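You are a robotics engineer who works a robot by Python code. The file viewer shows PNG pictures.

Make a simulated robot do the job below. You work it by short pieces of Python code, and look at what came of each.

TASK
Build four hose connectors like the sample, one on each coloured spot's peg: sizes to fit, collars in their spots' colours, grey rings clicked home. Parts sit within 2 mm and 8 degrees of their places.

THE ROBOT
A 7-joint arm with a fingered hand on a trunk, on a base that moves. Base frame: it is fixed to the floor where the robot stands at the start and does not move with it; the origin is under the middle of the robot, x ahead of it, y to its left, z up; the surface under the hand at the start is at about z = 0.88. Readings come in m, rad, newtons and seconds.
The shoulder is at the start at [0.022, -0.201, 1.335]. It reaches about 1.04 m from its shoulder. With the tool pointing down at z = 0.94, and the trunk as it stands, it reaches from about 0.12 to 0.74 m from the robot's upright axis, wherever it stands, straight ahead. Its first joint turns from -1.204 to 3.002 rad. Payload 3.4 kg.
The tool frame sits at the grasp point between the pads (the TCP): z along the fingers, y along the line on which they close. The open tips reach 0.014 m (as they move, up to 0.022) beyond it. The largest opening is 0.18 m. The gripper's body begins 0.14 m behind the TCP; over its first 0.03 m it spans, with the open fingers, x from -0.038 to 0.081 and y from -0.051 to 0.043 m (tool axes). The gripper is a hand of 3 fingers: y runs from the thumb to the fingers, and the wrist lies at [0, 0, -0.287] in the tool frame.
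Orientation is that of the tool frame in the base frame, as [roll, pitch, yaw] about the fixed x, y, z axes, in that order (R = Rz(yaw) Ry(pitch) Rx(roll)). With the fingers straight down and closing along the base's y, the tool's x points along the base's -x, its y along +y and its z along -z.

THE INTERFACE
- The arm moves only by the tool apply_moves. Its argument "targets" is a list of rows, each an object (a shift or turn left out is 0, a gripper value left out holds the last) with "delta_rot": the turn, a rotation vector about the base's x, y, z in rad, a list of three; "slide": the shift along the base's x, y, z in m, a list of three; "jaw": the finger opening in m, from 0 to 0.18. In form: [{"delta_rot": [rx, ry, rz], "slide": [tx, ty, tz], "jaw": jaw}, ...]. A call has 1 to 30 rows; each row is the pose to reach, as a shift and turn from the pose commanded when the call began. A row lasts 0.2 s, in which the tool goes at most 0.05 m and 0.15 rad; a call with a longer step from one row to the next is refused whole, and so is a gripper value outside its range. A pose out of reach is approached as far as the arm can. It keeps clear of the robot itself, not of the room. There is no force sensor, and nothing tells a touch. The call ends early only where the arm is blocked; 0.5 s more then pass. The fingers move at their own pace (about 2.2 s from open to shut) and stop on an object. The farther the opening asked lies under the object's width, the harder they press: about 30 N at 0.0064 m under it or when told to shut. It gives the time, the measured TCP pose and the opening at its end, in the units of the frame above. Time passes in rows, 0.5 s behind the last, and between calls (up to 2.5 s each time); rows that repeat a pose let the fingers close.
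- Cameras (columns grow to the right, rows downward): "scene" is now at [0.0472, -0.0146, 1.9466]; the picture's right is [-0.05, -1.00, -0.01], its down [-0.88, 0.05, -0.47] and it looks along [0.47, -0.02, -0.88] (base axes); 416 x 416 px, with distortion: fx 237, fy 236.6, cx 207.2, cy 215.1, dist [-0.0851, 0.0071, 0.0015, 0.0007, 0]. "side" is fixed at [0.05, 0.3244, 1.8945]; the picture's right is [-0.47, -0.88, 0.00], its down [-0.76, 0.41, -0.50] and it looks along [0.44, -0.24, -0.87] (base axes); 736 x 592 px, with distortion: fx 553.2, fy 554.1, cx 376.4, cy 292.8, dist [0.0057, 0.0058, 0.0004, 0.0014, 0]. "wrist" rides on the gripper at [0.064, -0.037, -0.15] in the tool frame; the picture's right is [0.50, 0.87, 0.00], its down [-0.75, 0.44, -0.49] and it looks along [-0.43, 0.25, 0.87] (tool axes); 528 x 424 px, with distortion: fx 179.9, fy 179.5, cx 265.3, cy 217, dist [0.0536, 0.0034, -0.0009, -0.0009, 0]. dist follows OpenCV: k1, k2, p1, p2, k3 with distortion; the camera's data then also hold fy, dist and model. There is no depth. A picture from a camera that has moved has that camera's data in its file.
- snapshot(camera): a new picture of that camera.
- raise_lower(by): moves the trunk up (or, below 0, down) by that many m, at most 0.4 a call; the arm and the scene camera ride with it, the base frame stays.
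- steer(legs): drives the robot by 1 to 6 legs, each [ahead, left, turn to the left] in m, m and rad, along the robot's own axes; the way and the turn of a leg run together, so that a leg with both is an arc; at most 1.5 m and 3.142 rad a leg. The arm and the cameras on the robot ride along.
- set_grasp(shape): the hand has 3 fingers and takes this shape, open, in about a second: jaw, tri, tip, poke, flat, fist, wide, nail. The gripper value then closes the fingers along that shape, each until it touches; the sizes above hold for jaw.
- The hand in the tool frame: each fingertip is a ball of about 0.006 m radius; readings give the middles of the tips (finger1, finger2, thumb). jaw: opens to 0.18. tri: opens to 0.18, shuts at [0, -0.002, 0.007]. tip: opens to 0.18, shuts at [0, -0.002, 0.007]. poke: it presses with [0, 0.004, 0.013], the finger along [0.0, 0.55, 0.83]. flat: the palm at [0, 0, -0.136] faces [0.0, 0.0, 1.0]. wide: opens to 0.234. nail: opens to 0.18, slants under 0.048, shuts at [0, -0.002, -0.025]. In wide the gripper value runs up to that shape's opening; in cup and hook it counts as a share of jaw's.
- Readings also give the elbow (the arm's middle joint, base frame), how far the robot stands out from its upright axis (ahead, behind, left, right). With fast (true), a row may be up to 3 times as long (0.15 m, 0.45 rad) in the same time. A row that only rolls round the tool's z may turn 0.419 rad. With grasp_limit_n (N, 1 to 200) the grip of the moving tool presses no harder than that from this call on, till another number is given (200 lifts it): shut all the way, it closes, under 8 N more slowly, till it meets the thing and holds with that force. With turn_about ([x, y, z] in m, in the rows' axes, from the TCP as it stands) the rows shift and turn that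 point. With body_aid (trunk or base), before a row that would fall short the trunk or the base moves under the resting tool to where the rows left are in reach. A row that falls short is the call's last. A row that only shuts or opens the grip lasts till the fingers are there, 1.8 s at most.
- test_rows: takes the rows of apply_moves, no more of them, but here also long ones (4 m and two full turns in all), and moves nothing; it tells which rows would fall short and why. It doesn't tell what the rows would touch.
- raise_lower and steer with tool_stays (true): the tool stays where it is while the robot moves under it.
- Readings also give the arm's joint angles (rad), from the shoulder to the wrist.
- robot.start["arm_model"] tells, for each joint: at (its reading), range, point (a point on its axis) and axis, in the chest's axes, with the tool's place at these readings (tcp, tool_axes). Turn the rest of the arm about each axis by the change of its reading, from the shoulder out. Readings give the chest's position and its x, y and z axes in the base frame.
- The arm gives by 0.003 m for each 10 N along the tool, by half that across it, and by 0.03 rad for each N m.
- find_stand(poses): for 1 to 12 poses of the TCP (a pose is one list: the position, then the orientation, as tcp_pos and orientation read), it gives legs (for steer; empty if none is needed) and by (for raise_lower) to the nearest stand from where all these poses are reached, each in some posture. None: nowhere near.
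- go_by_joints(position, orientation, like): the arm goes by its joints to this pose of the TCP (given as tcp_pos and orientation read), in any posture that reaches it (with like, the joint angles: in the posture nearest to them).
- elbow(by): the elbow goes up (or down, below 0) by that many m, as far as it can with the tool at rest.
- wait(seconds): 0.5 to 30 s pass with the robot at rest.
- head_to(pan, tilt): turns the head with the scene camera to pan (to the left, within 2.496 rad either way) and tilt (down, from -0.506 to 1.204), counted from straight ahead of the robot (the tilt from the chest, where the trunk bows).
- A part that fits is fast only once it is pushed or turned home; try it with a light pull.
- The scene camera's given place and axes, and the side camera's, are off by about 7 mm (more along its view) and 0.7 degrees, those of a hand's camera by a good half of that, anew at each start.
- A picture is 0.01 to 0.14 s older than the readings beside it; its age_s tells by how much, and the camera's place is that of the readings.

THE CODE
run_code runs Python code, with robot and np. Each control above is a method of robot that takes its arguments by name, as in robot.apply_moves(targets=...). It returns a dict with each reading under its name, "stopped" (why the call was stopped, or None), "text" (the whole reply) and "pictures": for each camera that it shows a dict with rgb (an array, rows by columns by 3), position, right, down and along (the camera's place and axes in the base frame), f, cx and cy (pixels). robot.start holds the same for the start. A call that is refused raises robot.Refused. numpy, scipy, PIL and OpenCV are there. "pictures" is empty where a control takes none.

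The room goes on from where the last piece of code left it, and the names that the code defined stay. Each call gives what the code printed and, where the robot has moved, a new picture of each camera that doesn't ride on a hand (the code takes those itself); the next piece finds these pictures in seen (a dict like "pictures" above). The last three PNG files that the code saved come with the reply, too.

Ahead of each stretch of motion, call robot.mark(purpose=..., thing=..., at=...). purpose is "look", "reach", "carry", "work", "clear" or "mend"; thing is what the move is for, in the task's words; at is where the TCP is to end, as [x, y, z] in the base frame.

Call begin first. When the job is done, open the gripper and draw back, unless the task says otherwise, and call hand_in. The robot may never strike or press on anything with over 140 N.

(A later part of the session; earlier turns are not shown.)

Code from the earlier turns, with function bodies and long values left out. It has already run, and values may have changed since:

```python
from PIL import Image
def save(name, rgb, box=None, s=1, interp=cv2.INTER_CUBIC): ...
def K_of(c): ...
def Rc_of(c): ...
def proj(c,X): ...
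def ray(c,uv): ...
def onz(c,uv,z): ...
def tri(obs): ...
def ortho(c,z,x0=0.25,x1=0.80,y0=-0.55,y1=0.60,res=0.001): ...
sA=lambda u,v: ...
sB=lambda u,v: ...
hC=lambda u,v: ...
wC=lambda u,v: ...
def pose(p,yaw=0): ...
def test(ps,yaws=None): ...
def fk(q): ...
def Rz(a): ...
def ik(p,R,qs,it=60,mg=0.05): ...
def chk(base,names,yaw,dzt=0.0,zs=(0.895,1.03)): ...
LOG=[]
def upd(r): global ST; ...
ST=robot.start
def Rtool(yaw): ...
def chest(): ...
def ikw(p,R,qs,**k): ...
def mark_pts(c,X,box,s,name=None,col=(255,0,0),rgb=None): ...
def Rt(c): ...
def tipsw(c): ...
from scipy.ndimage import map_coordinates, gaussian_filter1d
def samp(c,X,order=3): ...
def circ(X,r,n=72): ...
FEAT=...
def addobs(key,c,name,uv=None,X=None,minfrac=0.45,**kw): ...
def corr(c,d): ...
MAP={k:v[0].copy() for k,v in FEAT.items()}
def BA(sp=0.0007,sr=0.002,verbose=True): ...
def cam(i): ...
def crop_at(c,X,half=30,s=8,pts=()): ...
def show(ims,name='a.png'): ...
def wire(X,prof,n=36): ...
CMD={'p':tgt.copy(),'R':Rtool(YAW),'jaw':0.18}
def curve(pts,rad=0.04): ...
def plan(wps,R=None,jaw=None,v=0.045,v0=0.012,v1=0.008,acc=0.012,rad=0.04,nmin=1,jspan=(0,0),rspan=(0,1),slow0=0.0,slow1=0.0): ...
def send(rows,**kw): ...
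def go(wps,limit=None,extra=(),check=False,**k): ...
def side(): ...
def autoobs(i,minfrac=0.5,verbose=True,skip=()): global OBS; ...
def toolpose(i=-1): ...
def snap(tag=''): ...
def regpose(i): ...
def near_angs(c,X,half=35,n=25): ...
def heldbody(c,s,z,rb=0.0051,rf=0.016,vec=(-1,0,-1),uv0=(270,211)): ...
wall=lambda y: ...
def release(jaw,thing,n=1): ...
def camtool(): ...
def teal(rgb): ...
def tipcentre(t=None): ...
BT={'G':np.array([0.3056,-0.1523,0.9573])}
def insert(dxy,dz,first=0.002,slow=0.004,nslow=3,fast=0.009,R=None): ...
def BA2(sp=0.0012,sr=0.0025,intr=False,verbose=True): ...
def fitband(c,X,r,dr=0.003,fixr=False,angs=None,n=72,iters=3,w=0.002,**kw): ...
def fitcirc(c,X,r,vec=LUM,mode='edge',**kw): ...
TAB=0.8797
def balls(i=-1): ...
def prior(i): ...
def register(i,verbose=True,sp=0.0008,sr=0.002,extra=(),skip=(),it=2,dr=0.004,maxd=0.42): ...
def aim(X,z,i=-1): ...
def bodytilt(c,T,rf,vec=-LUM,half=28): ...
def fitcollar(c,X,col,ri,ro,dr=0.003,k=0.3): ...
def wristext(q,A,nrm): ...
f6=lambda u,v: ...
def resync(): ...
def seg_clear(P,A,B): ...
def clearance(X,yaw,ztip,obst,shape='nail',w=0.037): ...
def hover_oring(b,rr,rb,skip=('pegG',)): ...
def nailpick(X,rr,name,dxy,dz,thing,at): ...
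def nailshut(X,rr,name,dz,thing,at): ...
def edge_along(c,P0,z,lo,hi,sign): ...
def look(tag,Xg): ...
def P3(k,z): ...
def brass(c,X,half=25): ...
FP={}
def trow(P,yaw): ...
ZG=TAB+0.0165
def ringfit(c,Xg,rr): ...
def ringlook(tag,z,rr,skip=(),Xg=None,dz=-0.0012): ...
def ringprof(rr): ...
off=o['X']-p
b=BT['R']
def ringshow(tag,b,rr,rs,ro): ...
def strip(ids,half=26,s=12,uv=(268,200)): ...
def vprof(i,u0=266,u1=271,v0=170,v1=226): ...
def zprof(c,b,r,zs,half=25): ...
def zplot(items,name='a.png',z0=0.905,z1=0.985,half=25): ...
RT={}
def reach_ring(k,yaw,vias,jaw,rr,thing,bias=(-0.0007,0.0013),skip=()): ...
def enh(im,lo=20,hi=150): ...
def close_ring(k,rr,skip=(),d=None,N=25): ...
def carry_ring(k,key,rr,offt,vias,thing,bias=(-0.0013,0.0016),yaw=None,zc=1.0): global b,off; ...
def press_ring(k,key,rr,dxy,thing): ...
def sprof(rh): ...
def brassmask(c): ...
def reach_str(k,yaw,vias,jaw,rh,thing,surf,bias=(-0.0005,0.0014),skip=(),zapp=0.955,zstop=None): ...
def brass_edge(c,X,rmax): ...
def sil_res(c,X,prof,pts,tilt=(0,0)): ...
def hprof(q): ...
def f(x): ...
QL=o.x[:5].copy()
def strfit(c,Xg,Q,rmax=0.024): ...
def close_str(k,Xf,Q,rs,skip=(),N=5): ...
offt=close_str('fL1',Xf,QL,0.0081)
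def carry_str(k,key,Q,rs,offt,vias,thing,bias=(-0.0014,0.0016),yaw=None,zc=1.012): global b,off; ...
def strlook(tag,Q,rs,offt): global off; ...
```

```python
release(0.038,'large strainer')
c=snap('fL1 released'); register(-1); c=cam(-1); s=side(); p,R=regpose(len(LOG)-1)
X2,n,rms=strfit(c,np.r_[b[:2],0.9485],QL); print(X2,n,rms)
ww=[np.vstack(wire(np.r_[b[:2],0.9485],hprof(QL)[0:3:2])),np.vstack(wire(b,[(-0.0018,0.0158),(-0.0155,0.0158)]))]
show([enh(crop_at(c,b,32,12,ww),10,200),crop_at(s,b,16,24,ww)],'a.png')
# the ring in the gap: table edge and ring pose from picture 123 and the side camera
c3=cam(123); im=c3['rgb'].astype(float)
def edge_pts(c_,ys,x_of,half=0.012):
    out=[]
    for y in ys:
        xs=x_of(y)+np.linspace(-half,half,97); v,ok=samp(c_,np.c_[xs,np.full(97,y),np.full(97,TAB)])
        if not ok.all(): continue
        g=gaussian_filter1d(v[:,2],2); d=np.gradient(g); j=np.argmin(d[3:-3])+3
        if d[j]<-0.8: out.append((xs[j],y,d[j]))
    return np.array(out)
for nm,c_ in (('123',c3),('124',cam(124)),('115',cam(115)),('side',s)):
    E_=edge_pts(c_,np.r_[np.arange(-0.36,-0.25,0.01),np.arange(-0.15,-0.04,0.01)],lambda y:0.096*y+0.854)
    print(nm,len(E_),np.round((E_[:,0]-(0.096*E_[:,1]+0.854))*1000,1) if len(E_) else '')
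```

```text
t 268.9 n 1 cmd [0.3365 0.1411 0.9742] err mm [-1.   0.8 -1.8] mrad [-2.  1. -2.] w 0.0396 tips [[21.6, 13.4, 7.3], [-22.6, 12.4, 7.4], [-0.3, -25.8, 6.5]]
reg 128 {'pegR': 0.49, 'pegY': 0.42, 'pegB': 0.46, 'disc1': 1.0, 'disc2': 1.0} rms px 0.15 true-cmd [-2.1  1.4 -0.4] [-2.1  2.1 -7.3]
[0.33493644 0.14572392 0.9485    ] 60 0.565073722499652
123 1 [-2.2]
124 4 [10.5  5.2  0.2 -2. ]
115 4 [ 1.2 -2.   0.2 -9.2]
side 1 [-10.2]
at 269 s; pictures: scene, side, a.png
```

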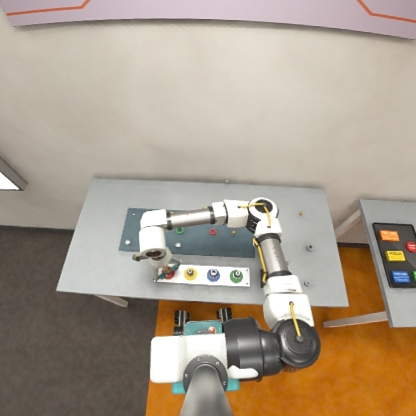

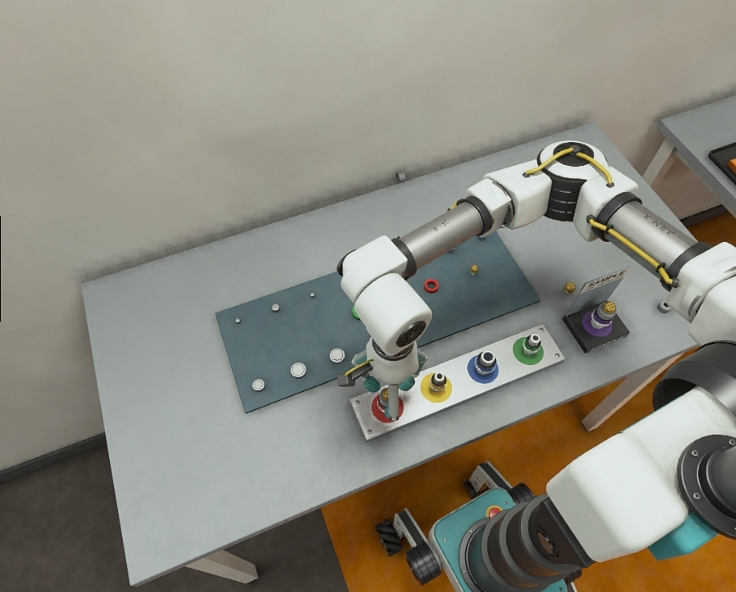

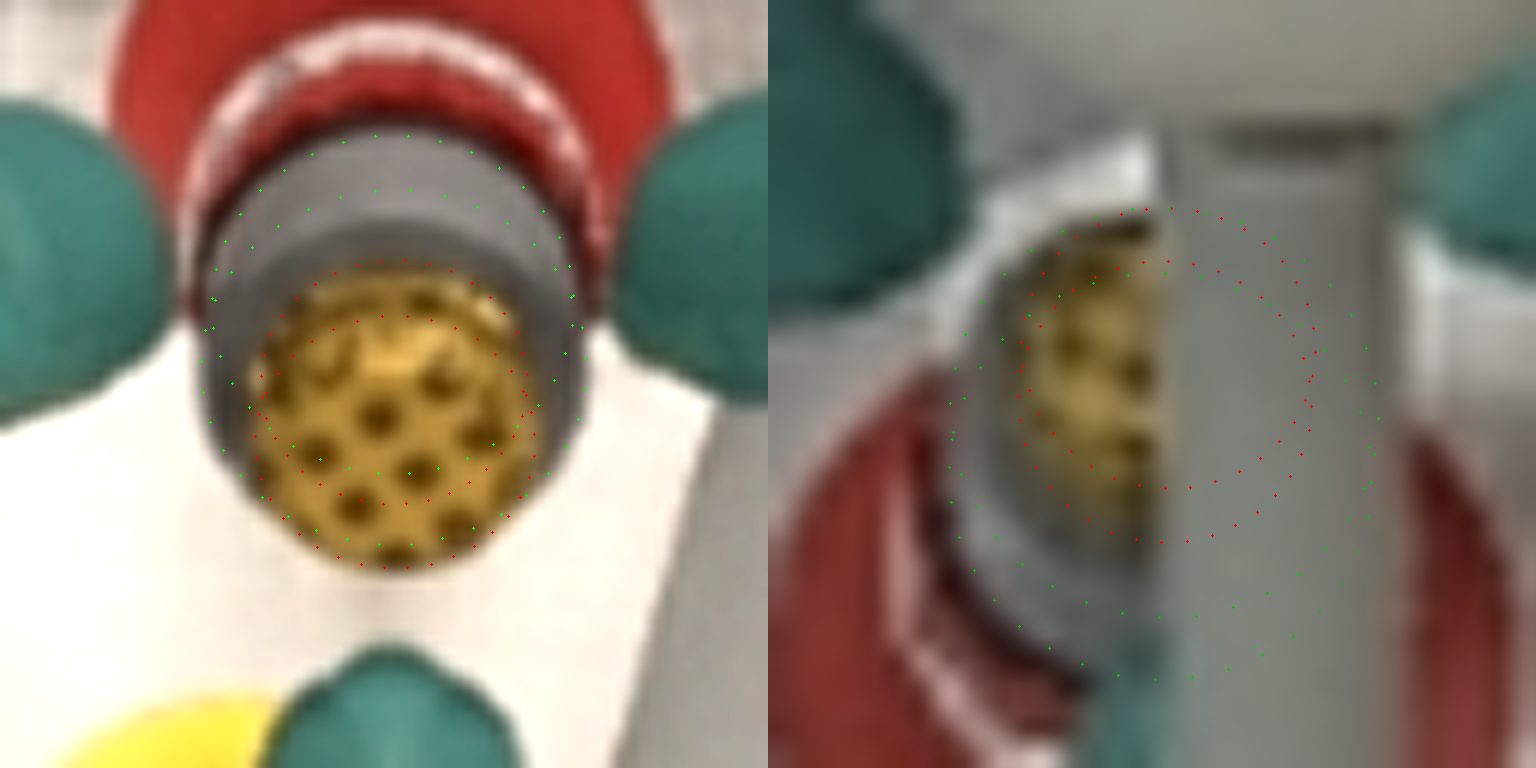

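```python
def edge_pts(c_,ys,x_of,half=0.012,vec=(1,-0.3,-1.3)):
    out=[]
    for y in ys:
        xs=x_of(y)+np.linspace(-half,half,97); v,ok=samp(c_,np.c_[xs,np.full(97,y),np.full(97,TAB)])
        if not ok.all() or (v[:,1]-v[:,0]).max()>14: continue
        g=gaussian_filter1d(v@np.array(vec),2); d=np.gradient(g); j=np.argmax(d[3:-3])+3
        if d[j]>0.6: out.append((xs[j],y,d[j]))
    return np.array(out)
EL={}
for nm,c_ in (('123',c3),('124',cam(124)),('115',cam(115)),('side',s)):
    E_=edge_pts(c_,np.r_[np.arange(-0.36,-0.19,0.01),np.arange(-0.13,-0.04,0.01)],lambda y:0.096*y+0.854)
    if len(E_): EL[nm]=E_; print(nm,len(E_),E_[:,1].round(2),np.round((E_[:,0]-(0.096*E_[:,1]+0.854))*1000,1))
save('a.png',enh(c3['rgb'],50,210),(370,125,450,185),18)
save('b.png',enh(s['rgb'],40,190),(385,162,417,190),36)
```

```text
123 1 [-0.13] [-4.8]
124 1 [-0.21] [10.2]
115 1 [-0.08] [-9.2]
at 269 s; pictures: a.png, b.png
```

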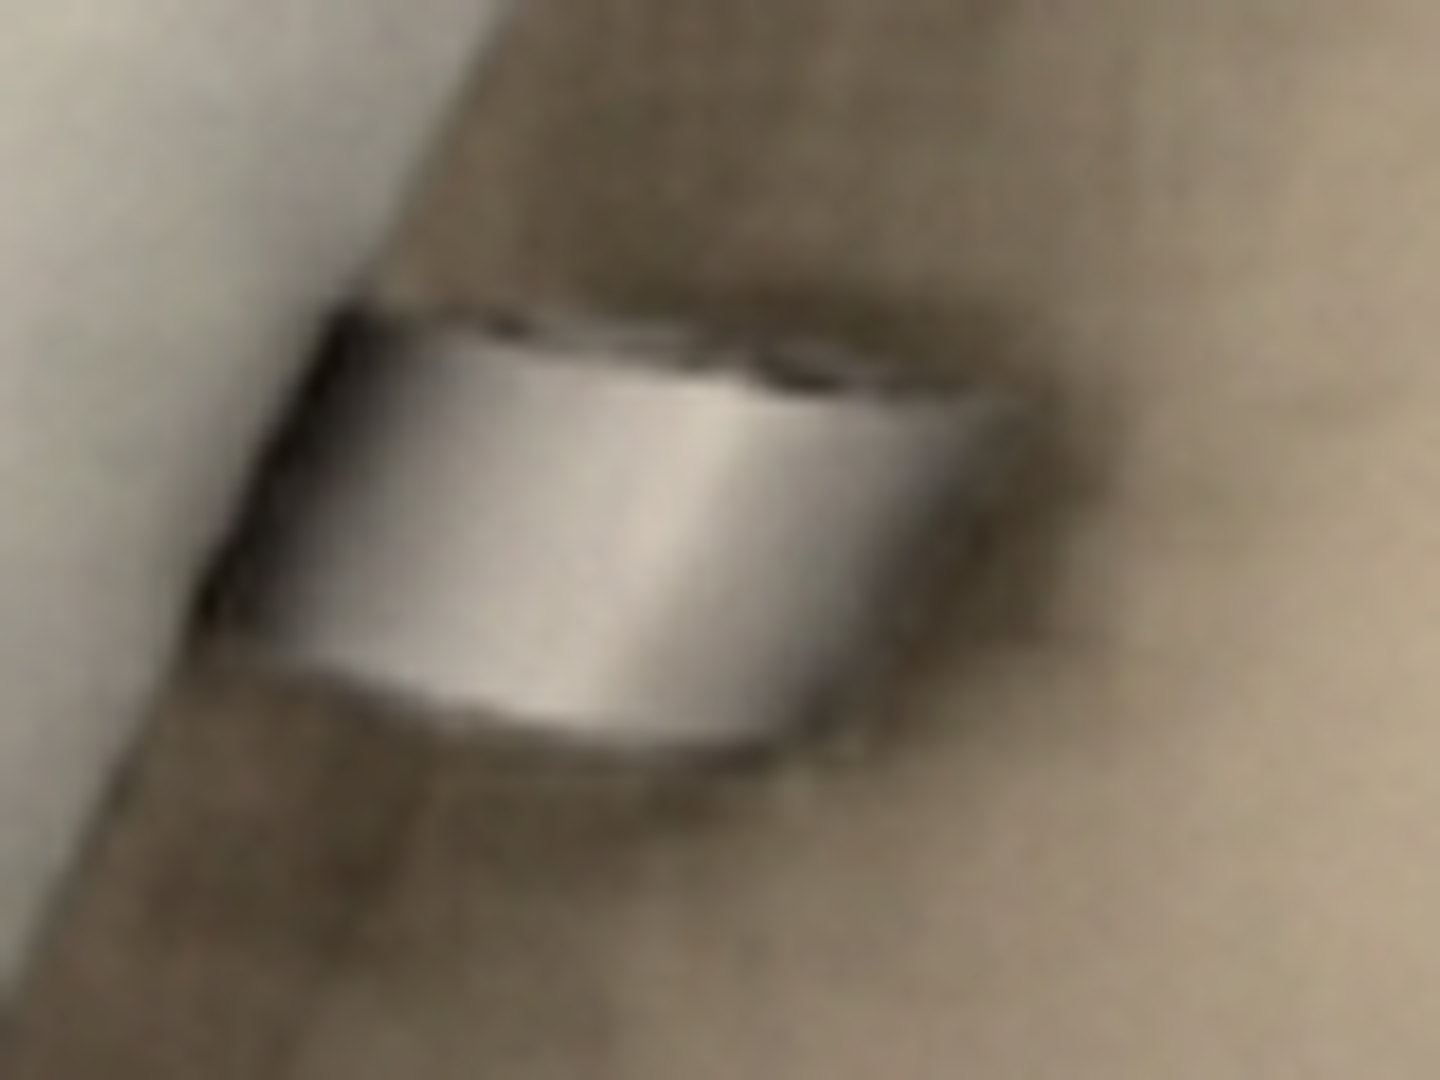

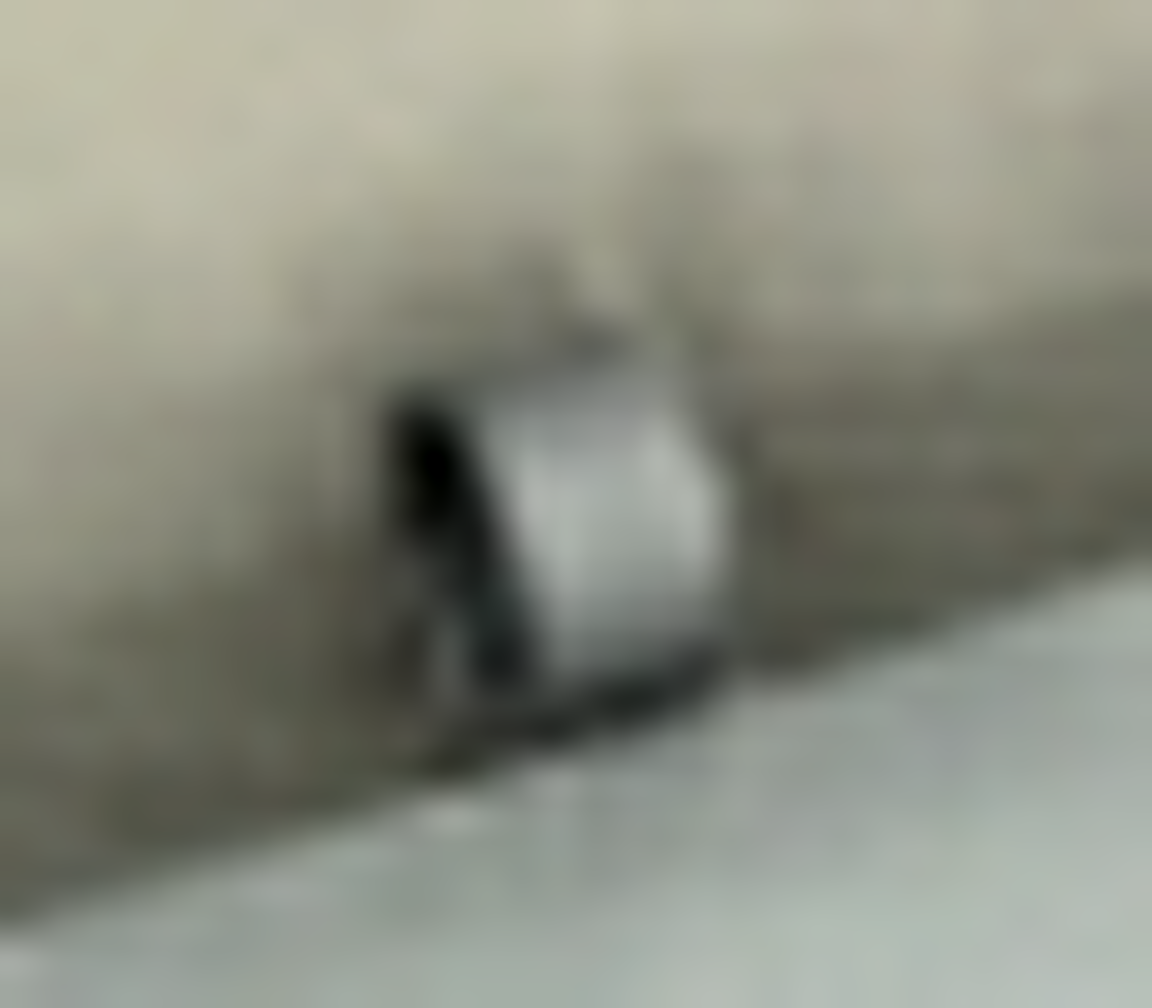

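```python
e1=onz(c3,[(397.3,124.5),(369.5,180),(463.5,-0.3),(287.5,357.5)],TAB); print(e1.round(4),(e1[:,0]-0.096*e1[:,1]).round(4))
e2=onz(s,[(385-0.5,162+920/36-0.5),(417-0.5,162+560/36-0.5)],TAB); print(e2.round(4),(e2[:,0]-0.096*e2[:,1]).round(4))
e0=float(np.mean(e1[:2,0]-0.096*e1[:2,1]))
for nm,c_ in (('123',c3),('124',cam(124)),('115',cam(115)),('side',s)):
    E_=edge_pts(c_,np.r_[np.arange(-0.36,-0.19,0.01),np.arange(-0.13,-0.04,0.01)],lambda y:0.096*y+e0,vec=(0.3,0,-1))
    if len(E_): EL[nm]=E_; print(nm,len(E_),E_[:,1].round(2),np.round((E_[:,0]-(0.096*E_[:,1]+e0))*1000,1))
NW=np.array([1,-0.096,0.]); NW/=np.linalg.norm(NW); TW=np.cross([0,0,1.],NW)
def lying(C,ax=None,n=40):
    ax=TW if ax is None else ax   # from lid to open end
    e_=np.cross(ax,[0,0,1.]); e_/=np.linalg.norm(e_); f_=np.cross(e_,ax); a=np.linspace(0,2*np.pi,n,endpoint=False)[:,None]
    return [C+ax*t+r_*(e_*np.cos(a)+f_*np.sin(a)) for t,r_ in ((0.00775,0.0123),(-0.006,0.0123),(-0.00775,0.0105))]
def ringat(y,ang,e=None):
    e=e0 if e is None else e
    return np.array([0.096*y+e,y,TAB])+0.0123*(NW*np.sin(np.radians(ang))+np.array([0,0,1.])*np.cos(np.radians(ang)))
uvc=np.array([370+620/18-0.5,125+530/18-0.5])
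ims=[];ims2=[]
for ang in (30,55,80):
    z=TAB+0.0123*np.cos(np.radians(ang)); y=onz(c3,[uvc],z)[0][1]-0.0123*np.sin(np.radians(ang))*NW[1]
    C=ringat(y,ang); print(ang,C.round(4))
    ims.append(enh(crop_at(c3,onz(c3,[uvc],TAB)[0],26,10,lying(C)),40,210)); ims2.append(enh(crop_at(s,onz(s,[(400,176.5)],TAB)[0],10,26,lying(C)),40,190))
Image.fromarray(np.vstack([np.hstack(ims),np.hstack(ims2)])).save('a.png')
```

```text
[[ 0.8186 -0.1359  0.8797]
 [ 0.8142 -0.1829  0.8797]
 [ 0.8251 -0.0713  0.8797]
 [ 0.7819 -0.5274  0.8797]] [0.8317 0.8317 0.832  0.8326]
[[ 0.8213 -0.1123  0.8797]
 [ 0.8128 -0.1961  0.8797]] [0.8321 0.8316]
123 20 [-0.36 -0.35 -0.34 -0.33 -0.32 -0.31 -0.3  -0.29 -0.28 -0.27 -0.26 -0.25
 -0.24 -0.23 -0.13 -0.12 -0.11 -0.1  -0.09 -0.08] [ 0.   0.  -0.5  0.   0.   0.2 -0.2 -0.2  0.  -0.5  0.2  0.   0.2  0.5
  0.2  0.2  0.   0.2  0.2  0.2]
124 20 [-0.36 -0.35 -0.34 -0.33 -0.32 -0.31 -0.3  -0.29 -0.28 -0.27 -0.26 -0.25
 -0.24 -0.13 -0.12 -0.11 -0.1  -0.09 -0.08 -0.07] [-0.2 -0.8 -0.8  0.5 -0.8 -0.8 -0.5 -0.2  0.2  0.   0.2 -0.5 -0.2 -0.2
 -0.5 -0.2 -0.2 -0.5 -0.2 -0.2]
115 19 [-0.32 -0.31 -0.3  -0.29 -0.28 -0.27 -0.26 -0.25 -0.24 -0.23 -0.22 -0.21
 -0.2  -0.13 -0.12 -0.11 -0.07 -0.06 -0.05] [ 0.5  0.5  0.2  0.   0.  -0.2 -0.5 -0.5  4.  -0.2  0.  -0.2  0.  -0.5
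  0.2  0.   0.2  0.   0.2]
side 26 [-0.36 -0.35 -0.34 -0.33 -0.32 -0.31 -0.3  -0.29 -0.28 -0.27 -0.26 -0.25
 -0.24 -0.23 -0.22 -0.21 -0.2  -0.13 -0.12 -0.11 -0.1  -0.09 -0.08 -0.07
 -0.06 -0.05] [-1.  -0.8 -1.5 -1.2 -1.  -0.8 -0.8 -1.2 -0.8 -0.5 -1.  -1.2 -0.5 -1.
 -1.  -1.  -0.2 -1.  -0.8 -0.5 -0.5 -1.  -0.8 -0.5 -1.  -0.5]
30 [ 0.8229 -0.1565  0.8904]
55 [ 0.8268 -0.1569  0.8868]
80 [ 0.8287 -0.1576  0.8818]
at 269 s; pictures: a.png
```

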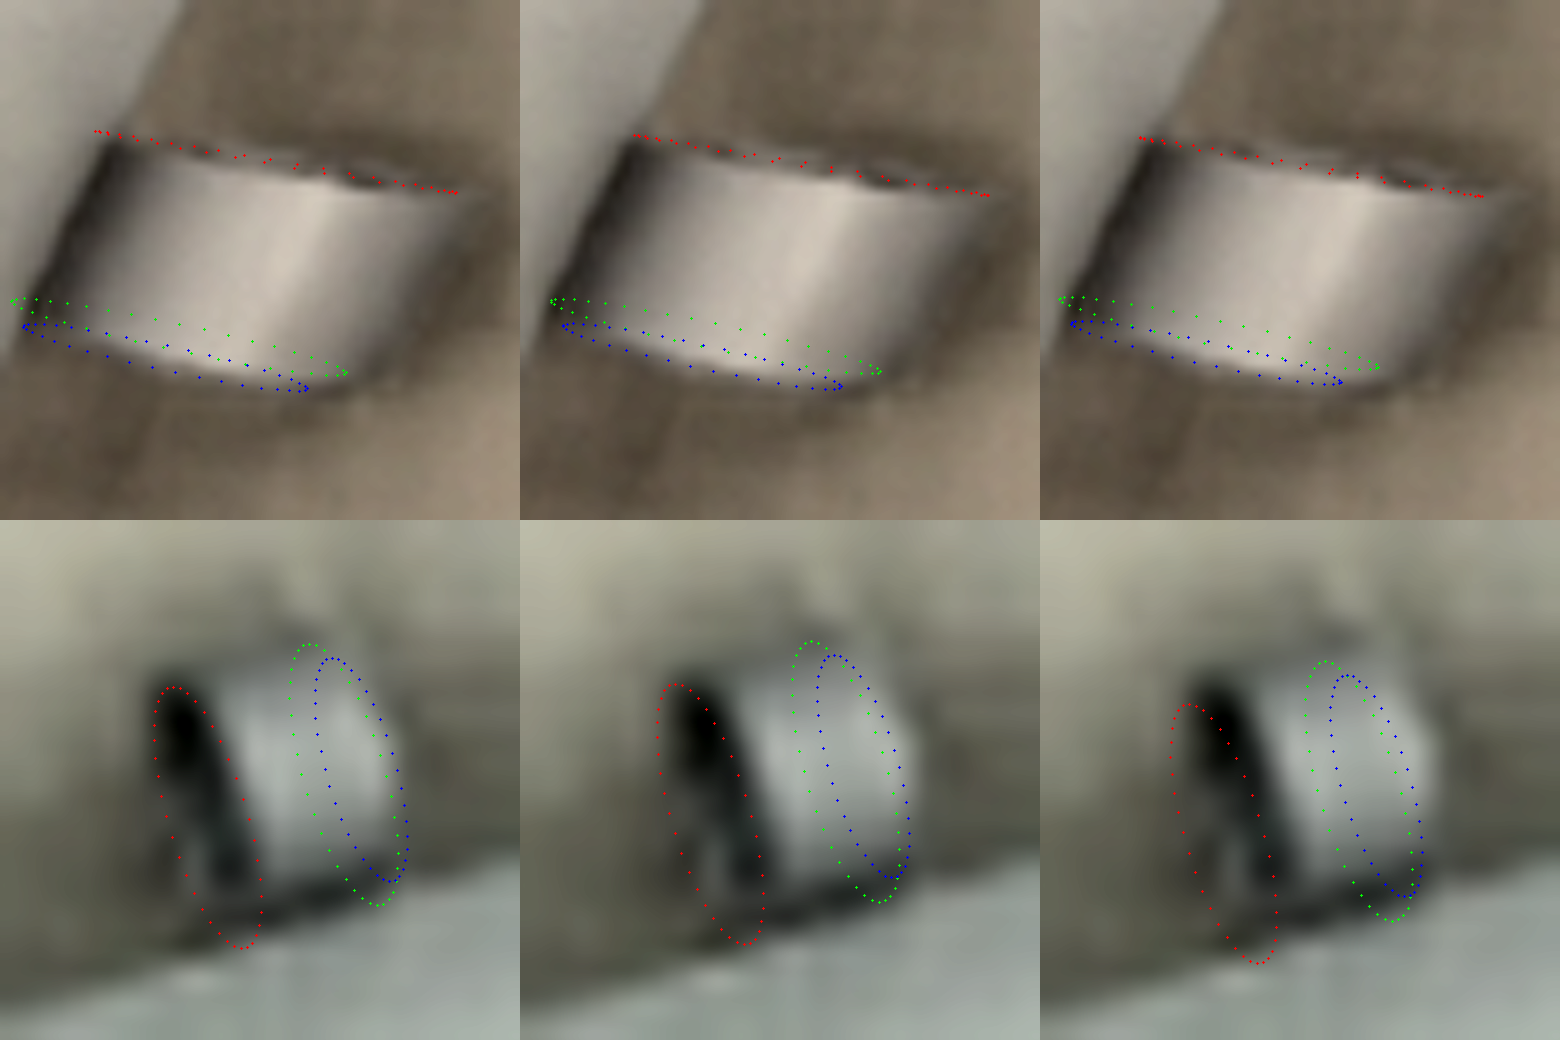

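```python
MAP['pegS']=np.array([0.2903,-0.3127,0.8994]); FEAT['pegS']=(MAP['pegS'],0.03,(-1,1.2,-1),'edge')
GAP=ringat(-0.157,48); print(GAP)
robot.mark(purpose='clear',thing='red connector',at=[float(CMD['p'][0]),float(CMD['p'][1]),1.01])
FP['gL2']=np.array([0.4264,-0.5220,0.895])
def reach_ring(k,yaw,vias,jaw,rr,thing,bias=(-0.0005,0.0013),skip=(),zapp=0.95):
    X=FP[k]; a=np.r_[X[:2]-np.array(bias)-(Rtool(np.radians(yaw))@np.array([0,0.0008,0]))[:2],ZG]
    robot.mark(purpose='reach',thing=thing,at=list(map(float,a)))
    go([np.array(v_,float) for v_ in vias]+[np.r_[a[:2],zapp],a],R=Rtool(np.radians(yaw)),jaw=jaw,jspan=(0.2,1),rspan=(0.12,0.75),v=0.048,v0=0.012,v1=0.005,acc=0.01,rad=0.035,check=True,limit=30)
    c,p,R,o=ringlook('at '+k,TAB+0.0155,rr,Xg=X,skip=skip)
    show([crop_at(c,o['X'],40,10,wire(o['X'],ringprof(rr)))],'a.png'); return c,p,R,o
c,p,R,o=reach_ring('gL2',235,[np.r_[CMD['p'][:2],1.025],[0.42,-0.22,1.025],[0.428,-0.44,1.0]],0.050,0.009,'large grey ring')
save('b.png',c['rgb'],s=2)
```

```text
[ 0.82572412 -0.15787349  0.88793031]
t 273.9 n 20 cmd [ 0.4262 -0.5228  0.8962] err mm [ 0.2  1.4 -0.8] mrad [-1.  2. -3.] w 0.0511 tips [[27.5, 16.5, 6.6], [-26.6, 16.1, 7.3], [-0.3, -32.0, 7.8]]
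reg 129 {} rms px 0.00 true-cmd [-0.4  1.  -0.3] [-0.7  1.1 -2.1]
at gL2 hole [ 0.4275 -0.5222  0.8952] r 0.0094 0.95 [268.5 210. ] tcp [ 0.4259 -0.5218  0.8959] tool off [0.6 1.6 0.7] tips [ 0.6 -0.3  7.2] 31.7
at 274 s; pictures: scene, side, a.png, b.png
```

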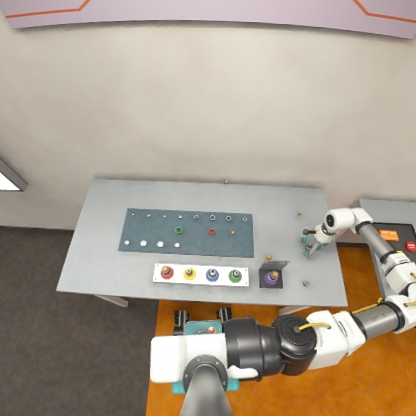

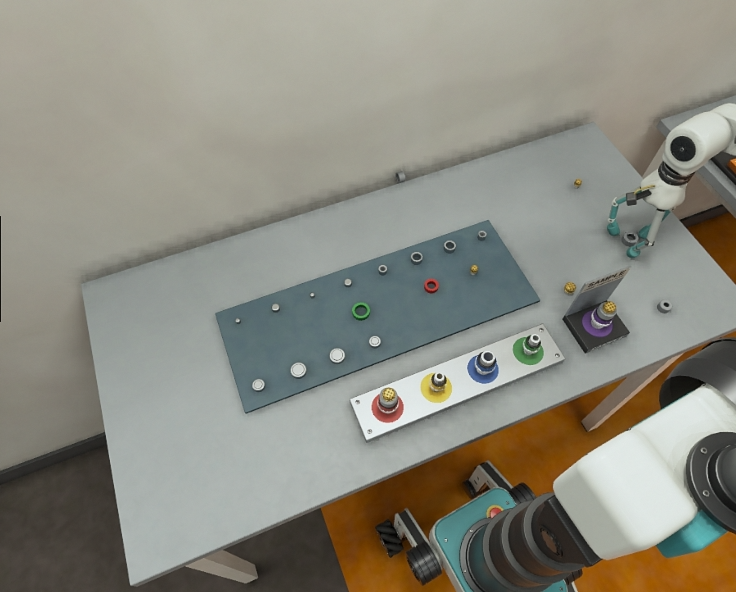

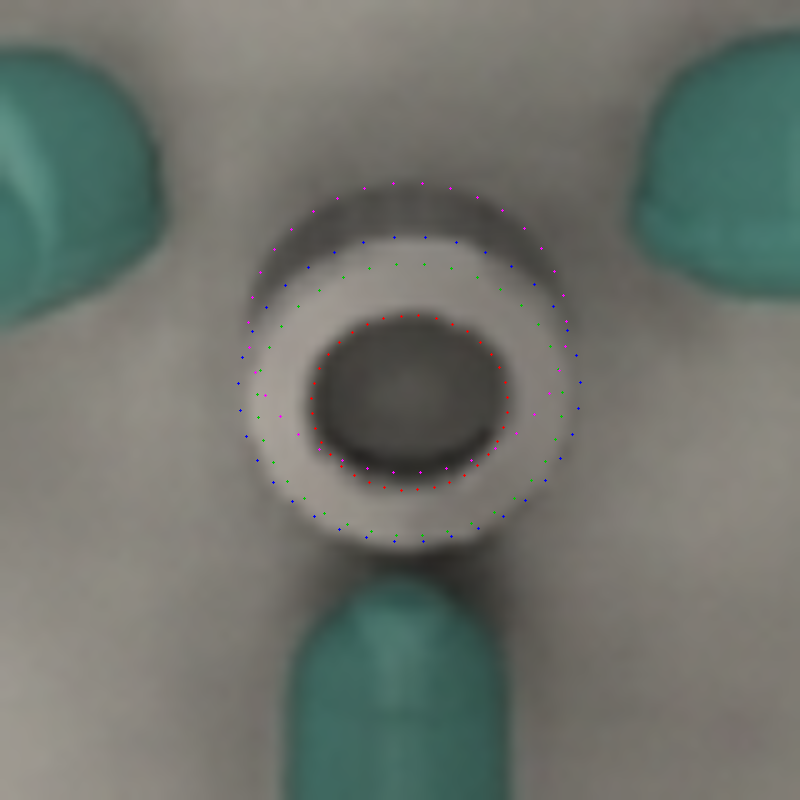

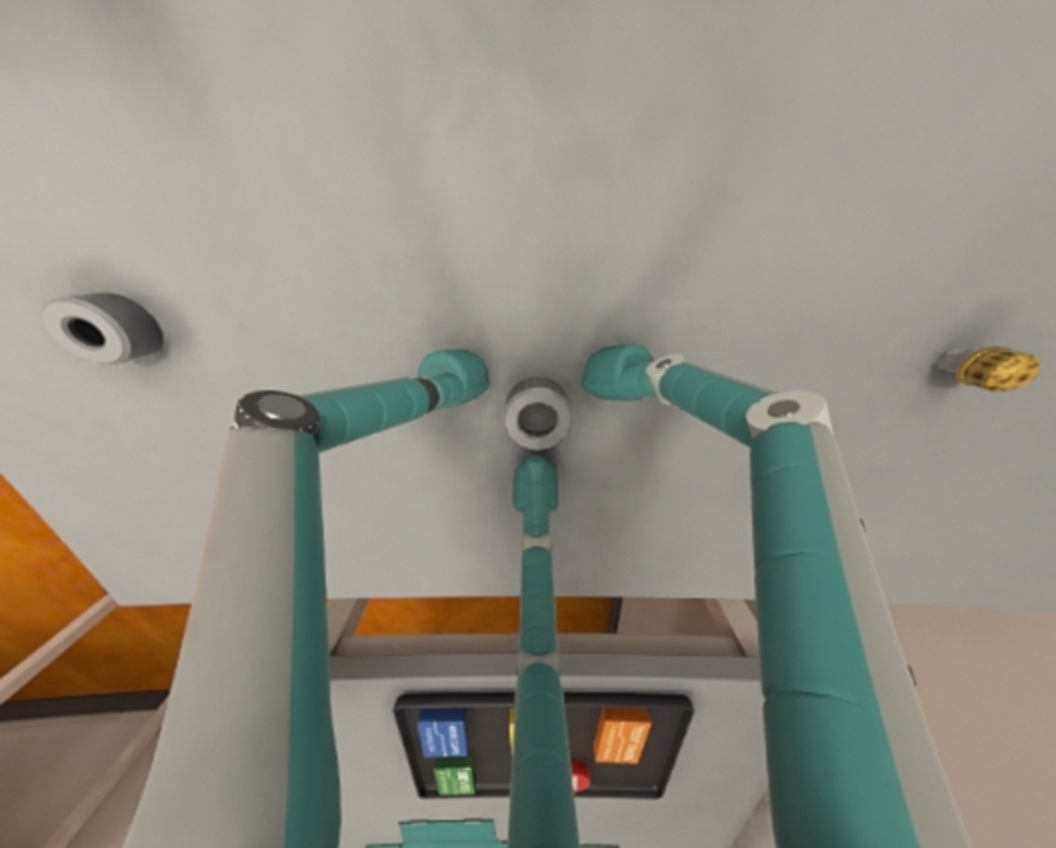

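```python
def close_ring(k,rr,skip=(),d=None,N=15):
    if d is None: r=send([{'jaw':0.0}],grasp_limit_n=N)
    else: r=send([{'slide':[float(d[0]),float(d[1]),0]},{'slide':[float(d[0]),float(d[1]),0],'jaw':0.0}],grasp_limit_n=N)
    c,p,R,o=ringlook('closed '+k,TAB+0.0155,rr,skip=skip); show([enh(crop_at(c,o['X'],30,12,wire(o['X'],ringprof(rr))),10,200)],'b.png')
    offt=R.T@(o['X']-p)
    if not(rr+0.009<tipcentre()[1]<rr+0.0135 and np.linalg.norm(offt[:2])<0.0045 and o['frac']>0.7): raise RuntimeError('grip looks wrong')
    return offt
offt=close_ring('gL2',0.009,N=15)
G_=carry_ring('gL2','B',0.009,offt,[np.r_[CMD['p'][:2],0.99],[0.425,-0.40,1.02],[0.405,-0.22,1.02]],'large grey ring',bias=(-0.0016,0.0014),zc=1.005)
```

```text
t 275.4 n 1 cmd [ 0.4262 -0.5228  0.8962] err mm [1.  2.5 1.8] mrad [ 1.  1. -3.] w 0.0288 tips [[17.0, 11.0, 7.4], [-16.4, 10.4, 7.4], [0.2, -17.4, 5.8]]
reg 130 {} rms px 0.00 true-cmd [0.5 2.5 1.2] [ 0.8  0.2 -3.7]
closed gL2 hole [ 0.4288 -0.5201  0.8952] r 0.0093 1.0 [268.8 208.6] tcp [ 0.4267 -0.5204  0.8974] tool off [1.4 1.6 2.2] tips [0.5 1.6 6.9] 19.0
t 279.7 n 16 cmd [ 0.3148 -0.0555  0.979 ] err mm [0.  2.  1.2] mrad [ 5. -0. -4.] w 0.0299 tips [[18.0, 9.6, 7.1], [-16.9, 10.5, 7.0], [0.2, -17.4, 5.8]]
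reg 131 {'pegY': 0.61, 'pegB': 0.47, 'pegG': 0.54, 'pegS': 0.47} rms px 0.23 true-cmd [-1.6  1.5  1.6] [ 4.9  1.1 -2.3]
ring [ 0.3153 -0.0537  0.9785] fit [ 0.3162 -0.0544  0.9785] 0.91 [269.8 209.1] body [ 0.3153 -0.0538  0.9575] diff mm [ -0.   -0.1 -21. ] (array([0.0003392 , 0.00187564, 0.00663333]), np.float64(0.019276141229865942))
at 280 s; pictures: scene, side, b.png, a.png
```

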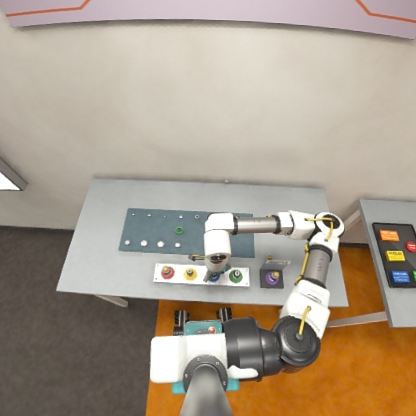

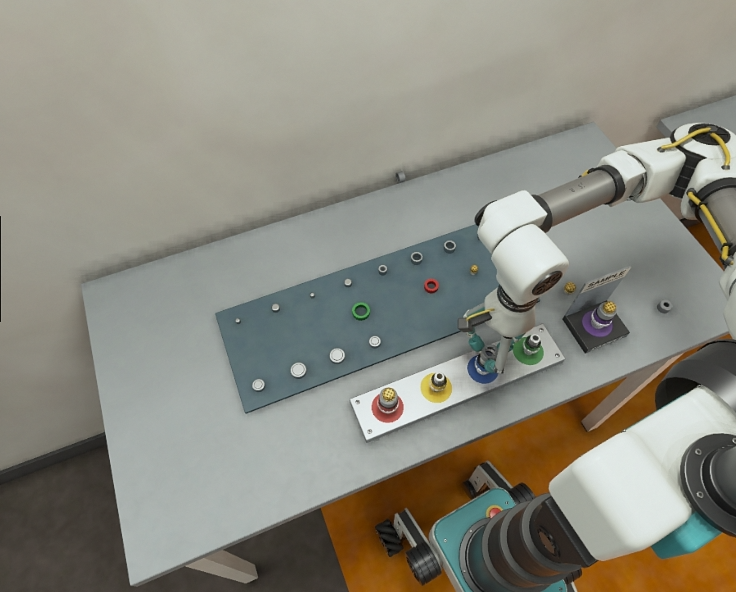

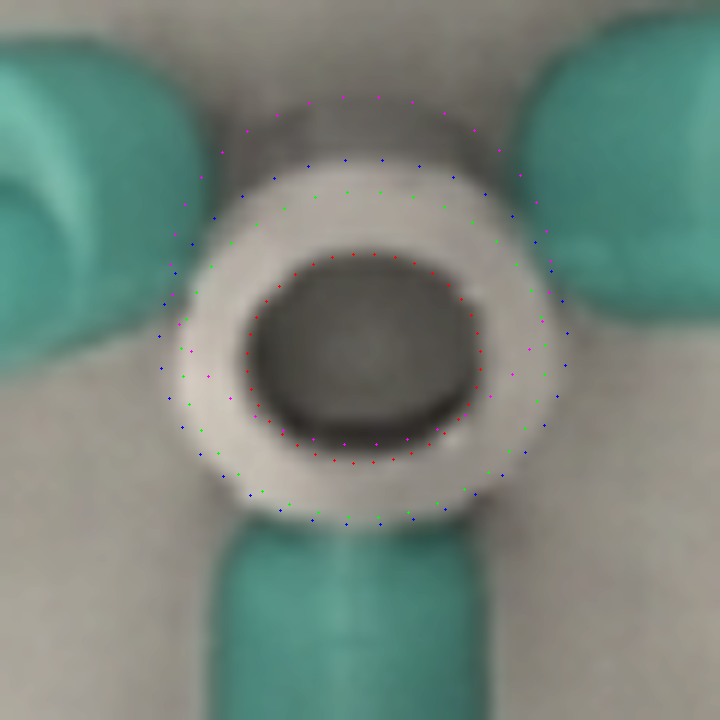

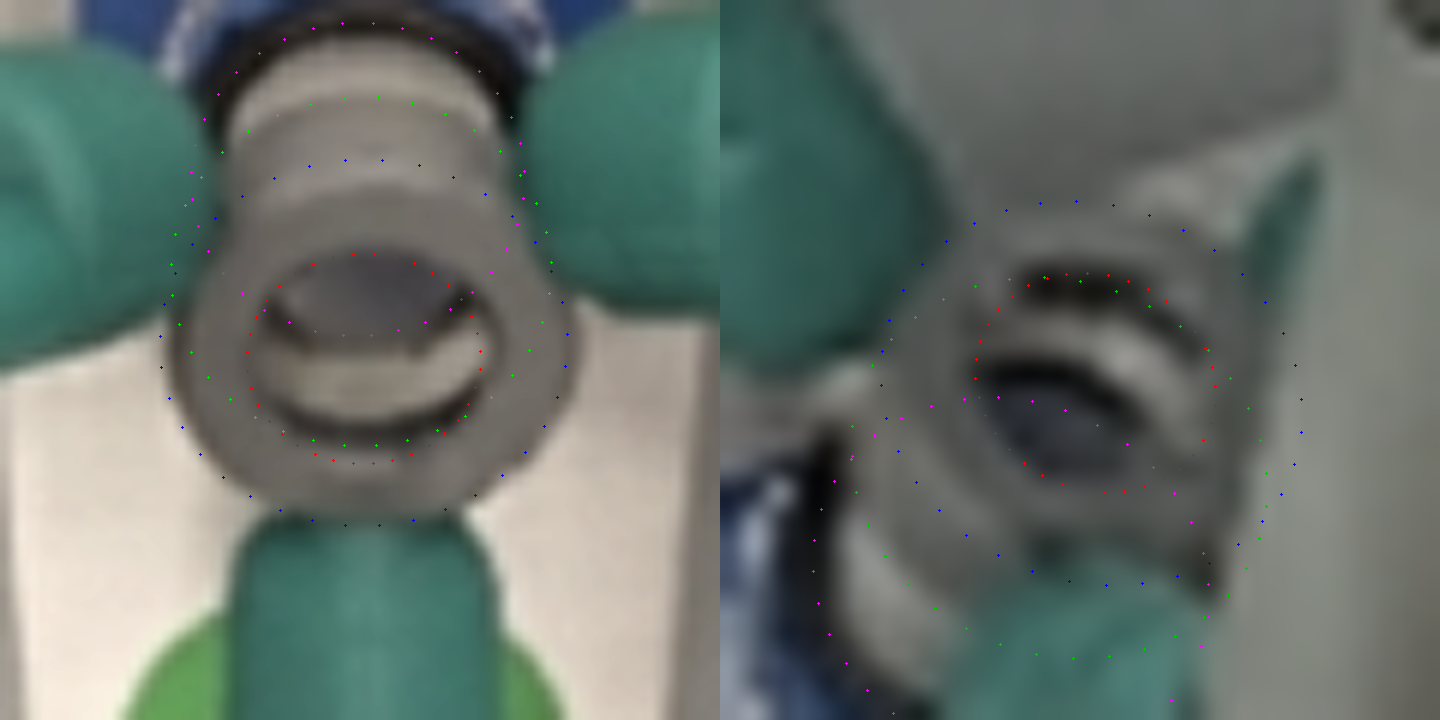

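```python
def swirl():
    t=np.array(ST['fingertips']); c_,r_=tipcentre(); a=np.degrees(np.arctan2(t[:,1]-c_[1],t[:,0]-c_[0]))
    return float(np.mean((a-[30,150,-90]+180)%360-180))
def press_ring(k,key,rr,dxy,thing,over=0.0055):
    b=BT[key]; zh=0.9593-off[2]
    def stop(msg):
        c=cam(-1); p,R=regpose(len(LOG)-1); show([enh(crop_at(c,p+off,30,12),10,220),crop_at(side(),p+off,15,24)],'a.png'); raise RuntimeError(msg)
    r=insert(dxy,CMD['p'][2]-(zh+0.0075),first=0.002,slow=0.003)
    c=snap(k+' started'); register(-1); c=cam(-1); p,R=regpose(len(LOG)-1); i0=len(LOG)-1
    lag=p[2]-CMD['p'][2]; e=(b-(p+off))[:2]; print('lag',round(lag*1000,1),'centre err',(e*1000).round(1),'swirl',round(swirl(),1))
    if lag>0.0025 or abs(swirl())>9: stop('caught or twisted')
    e=np.clip(e,-0.0012,0.0012)*0.6
    robot.mark(purpose='work',thing=thing,at=[float(CMD['p'][0]),float(CMD['p'][1]),float(zh)])
    z0=CMD['p'][2]
    send([{'slide':[float(e[0]),float(e[1]),float(zh+d-z0)]} for d in (0.004,0.0005,-over/2,-over)])
    c=snap(k+' pressed'); register(-1); p,R=regpose(len(LOG)-1); print('pressed tcp',p.round(4),'home',round(zh,4),'swirl',round(swirl(),1))
    if p[2]-zh>0.001 or abs(swirl())>12: stop('not home or twisted')
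    z0=CMD['p'][2]; zh=min(zh,p[2]+0.0008)
    send([{'slide':[0,0,float(zh+d-z0)]} for d in (-0.002,0.0015,0.004)])
    c=snap(k+' pulled'); register(-1); p,R=regpose(len(LOG)-1); print('pulled tcp',p.round(4),'swirl',round(swirl(),1))
    zplot([(cam(i),b,rr+0.007,LOG[i]['tag']) for i in range(i0,len(LOG))],'b.png'); show(strip(range(i0,len(LOG)),uv=(int(proj(cam(-1),p+off)[0][0]),200)),'a.png')
    return zh,(b-(p+off))[:2]
print(swirl())
zh,e=press_ring('gL2','B',0.009,(-0.0004,-0.0002),'large grey ring'); print(zh,e)
```

```text
-1.1227283719700647
t 280.9 n 4 cmd [ 0.3144 -0.0557  0.969 ] err mm [0.2 2.1 0.5] mrad [ 5. -0. -2.] w 0.0298 tips [[17.0, 10.8, 7.3], [-15.9, 9.3, 6.3], [0.2, -17.4, 5.8]]
reg 132 {'pegY': 0.6, 'pegB': 0.44, 'pegG': 0.58, 'pegS': 0.57} rms px 0.34 true-cmd [-1.5  0.6  0.9] [ 4.7  0.2 -2.1]
lag 0.9 centre err [0.3 1. ] swirl 1.0
t 281.9 n 4 cmd [ 0.3146 -0.0551  0.956 ] err mm [0.6 1.6 6.1] mrad [ 5. -3. -4.] w 0.0297 tips [[17.3, 11.5, 5.5], [-16.3, 10.6, 5.8], [0.2, -17.4, 5.8]]
reg 133 {'pegY': 0.79, 'pegB': 0.42, 'pegG': 0.64, 'pegS': 0.5} rms px 0.29 true-cmd [-1.8  1.5  5.7] [ 5.8 -1.4 -1.8]
pressed tcp [ 0.3128 -0.0536  0.9616] home 0.9615 swirl 0.5
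t 282.8 n 3 cmd [ 0.3146 -0.0551  0.9655] err mm [-0.1  1.7  0.1] mrad [ 5. -0. -4.] w 0.0292 tips [[16.8, 9.9, 6.2], [-16.3, 10.6, 5.8], [0.2, -17.4, 5.8]]
reg 134 {'pegY': 0.64, 'pegB': 0.43, 'pegG': 0.61, 'pegS': 0.5} rms px 0.26 true-cmd [-1.3  1.5  0.5] [ 5.5 -0.1 -2.7]
pulled tcp [ 0.3133 -0.0536  0.966 ] swirl -0.7
0.9614707361584632 [-0.00010779 -0.00044609]
at 283 s; pictures: scene, side, b.png, a.png
```

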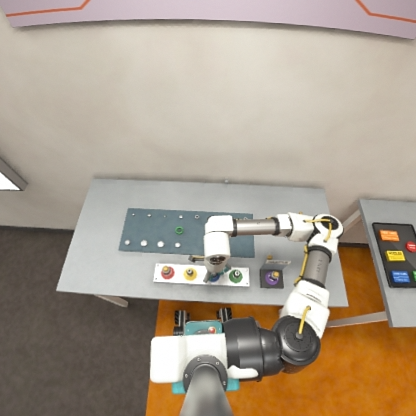

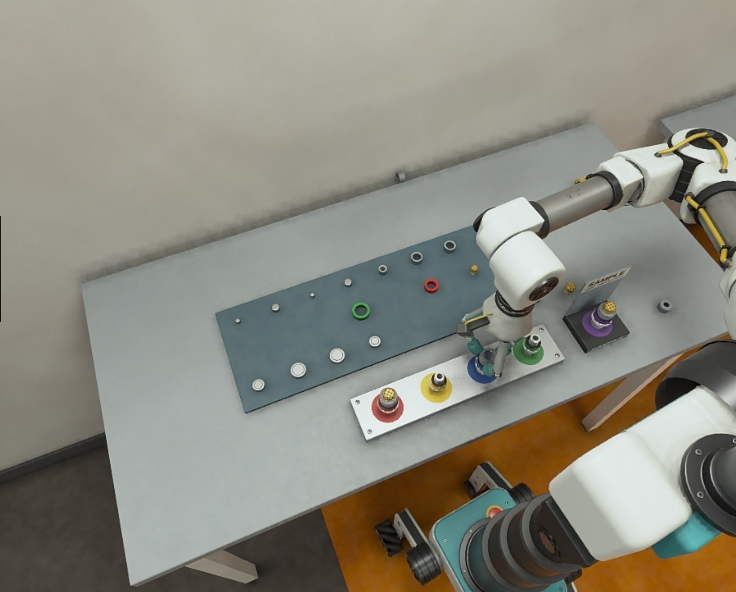

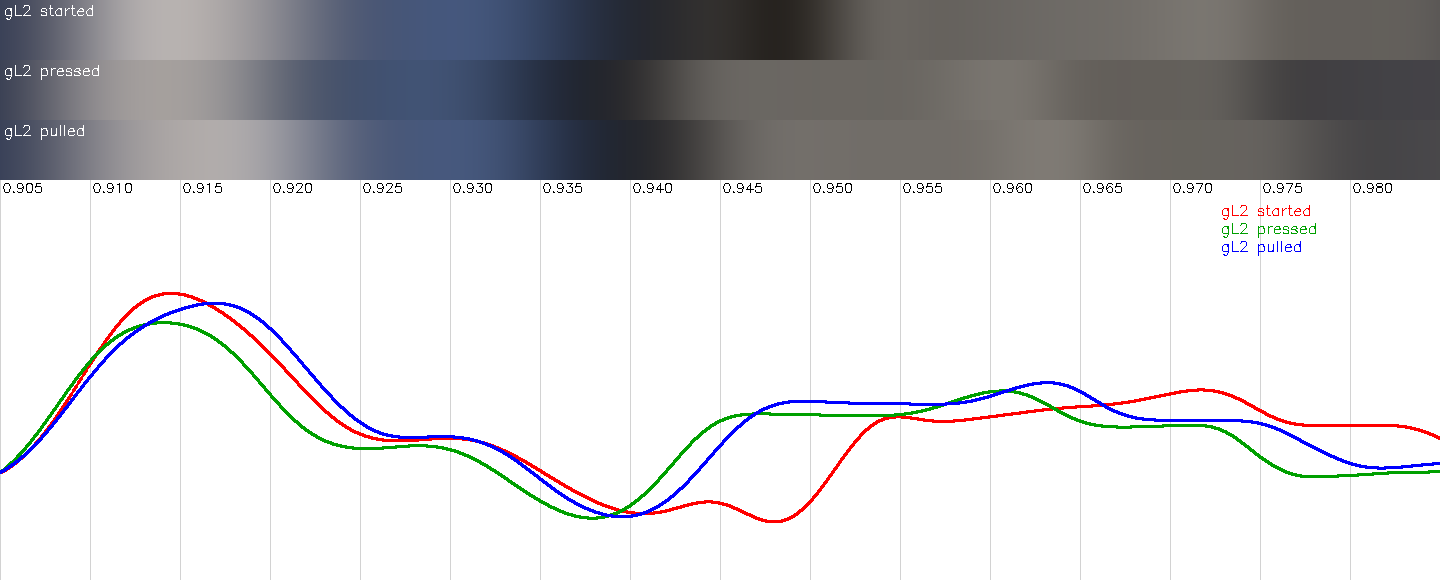

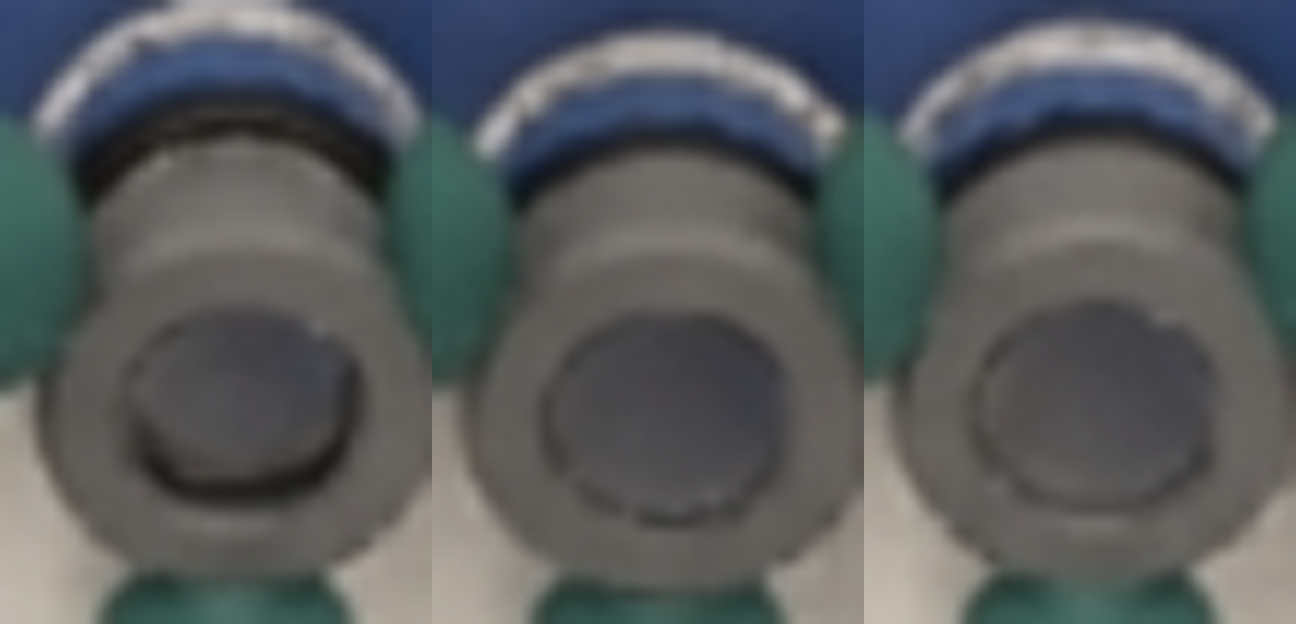

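```python
send([{'slide':[0,0,0.003]}])
c=snap('gL2 pulled more'); register(-1); p,R=regpose(len(LOG)-1); print(p)
zplot([(cam(i),b,0.016,LOG[i]['tag']) for i in range(132,len(LOG))],'b.png'); show(strip(range(132,len(LOG))),'a.png')
```

```text
t 283.5 n 1 cmd [ 0.3146 -0.0551  0.9685] err mm [-1.5  1.3 -1.1] mrad [ 5. -0. -4.] w 0.0292 tips [[16.8, 9.9, 6.2], [-16.3, 10.6, 5.8], [0.2, -17.4, 5.8]]
reg 135 {'pegY': 0.62, 'pegB': 0.44, 'pegG': 0.56, 'pegS': 0.57} rms px 0.24 true-cmd [-2.2  1.4  0.3] [ 5.   0.5 -1.5]
[ 0.31234592 -0.05366562  0.96873587]
at 284 s; pictures: scene, side, b.png, a.png
```

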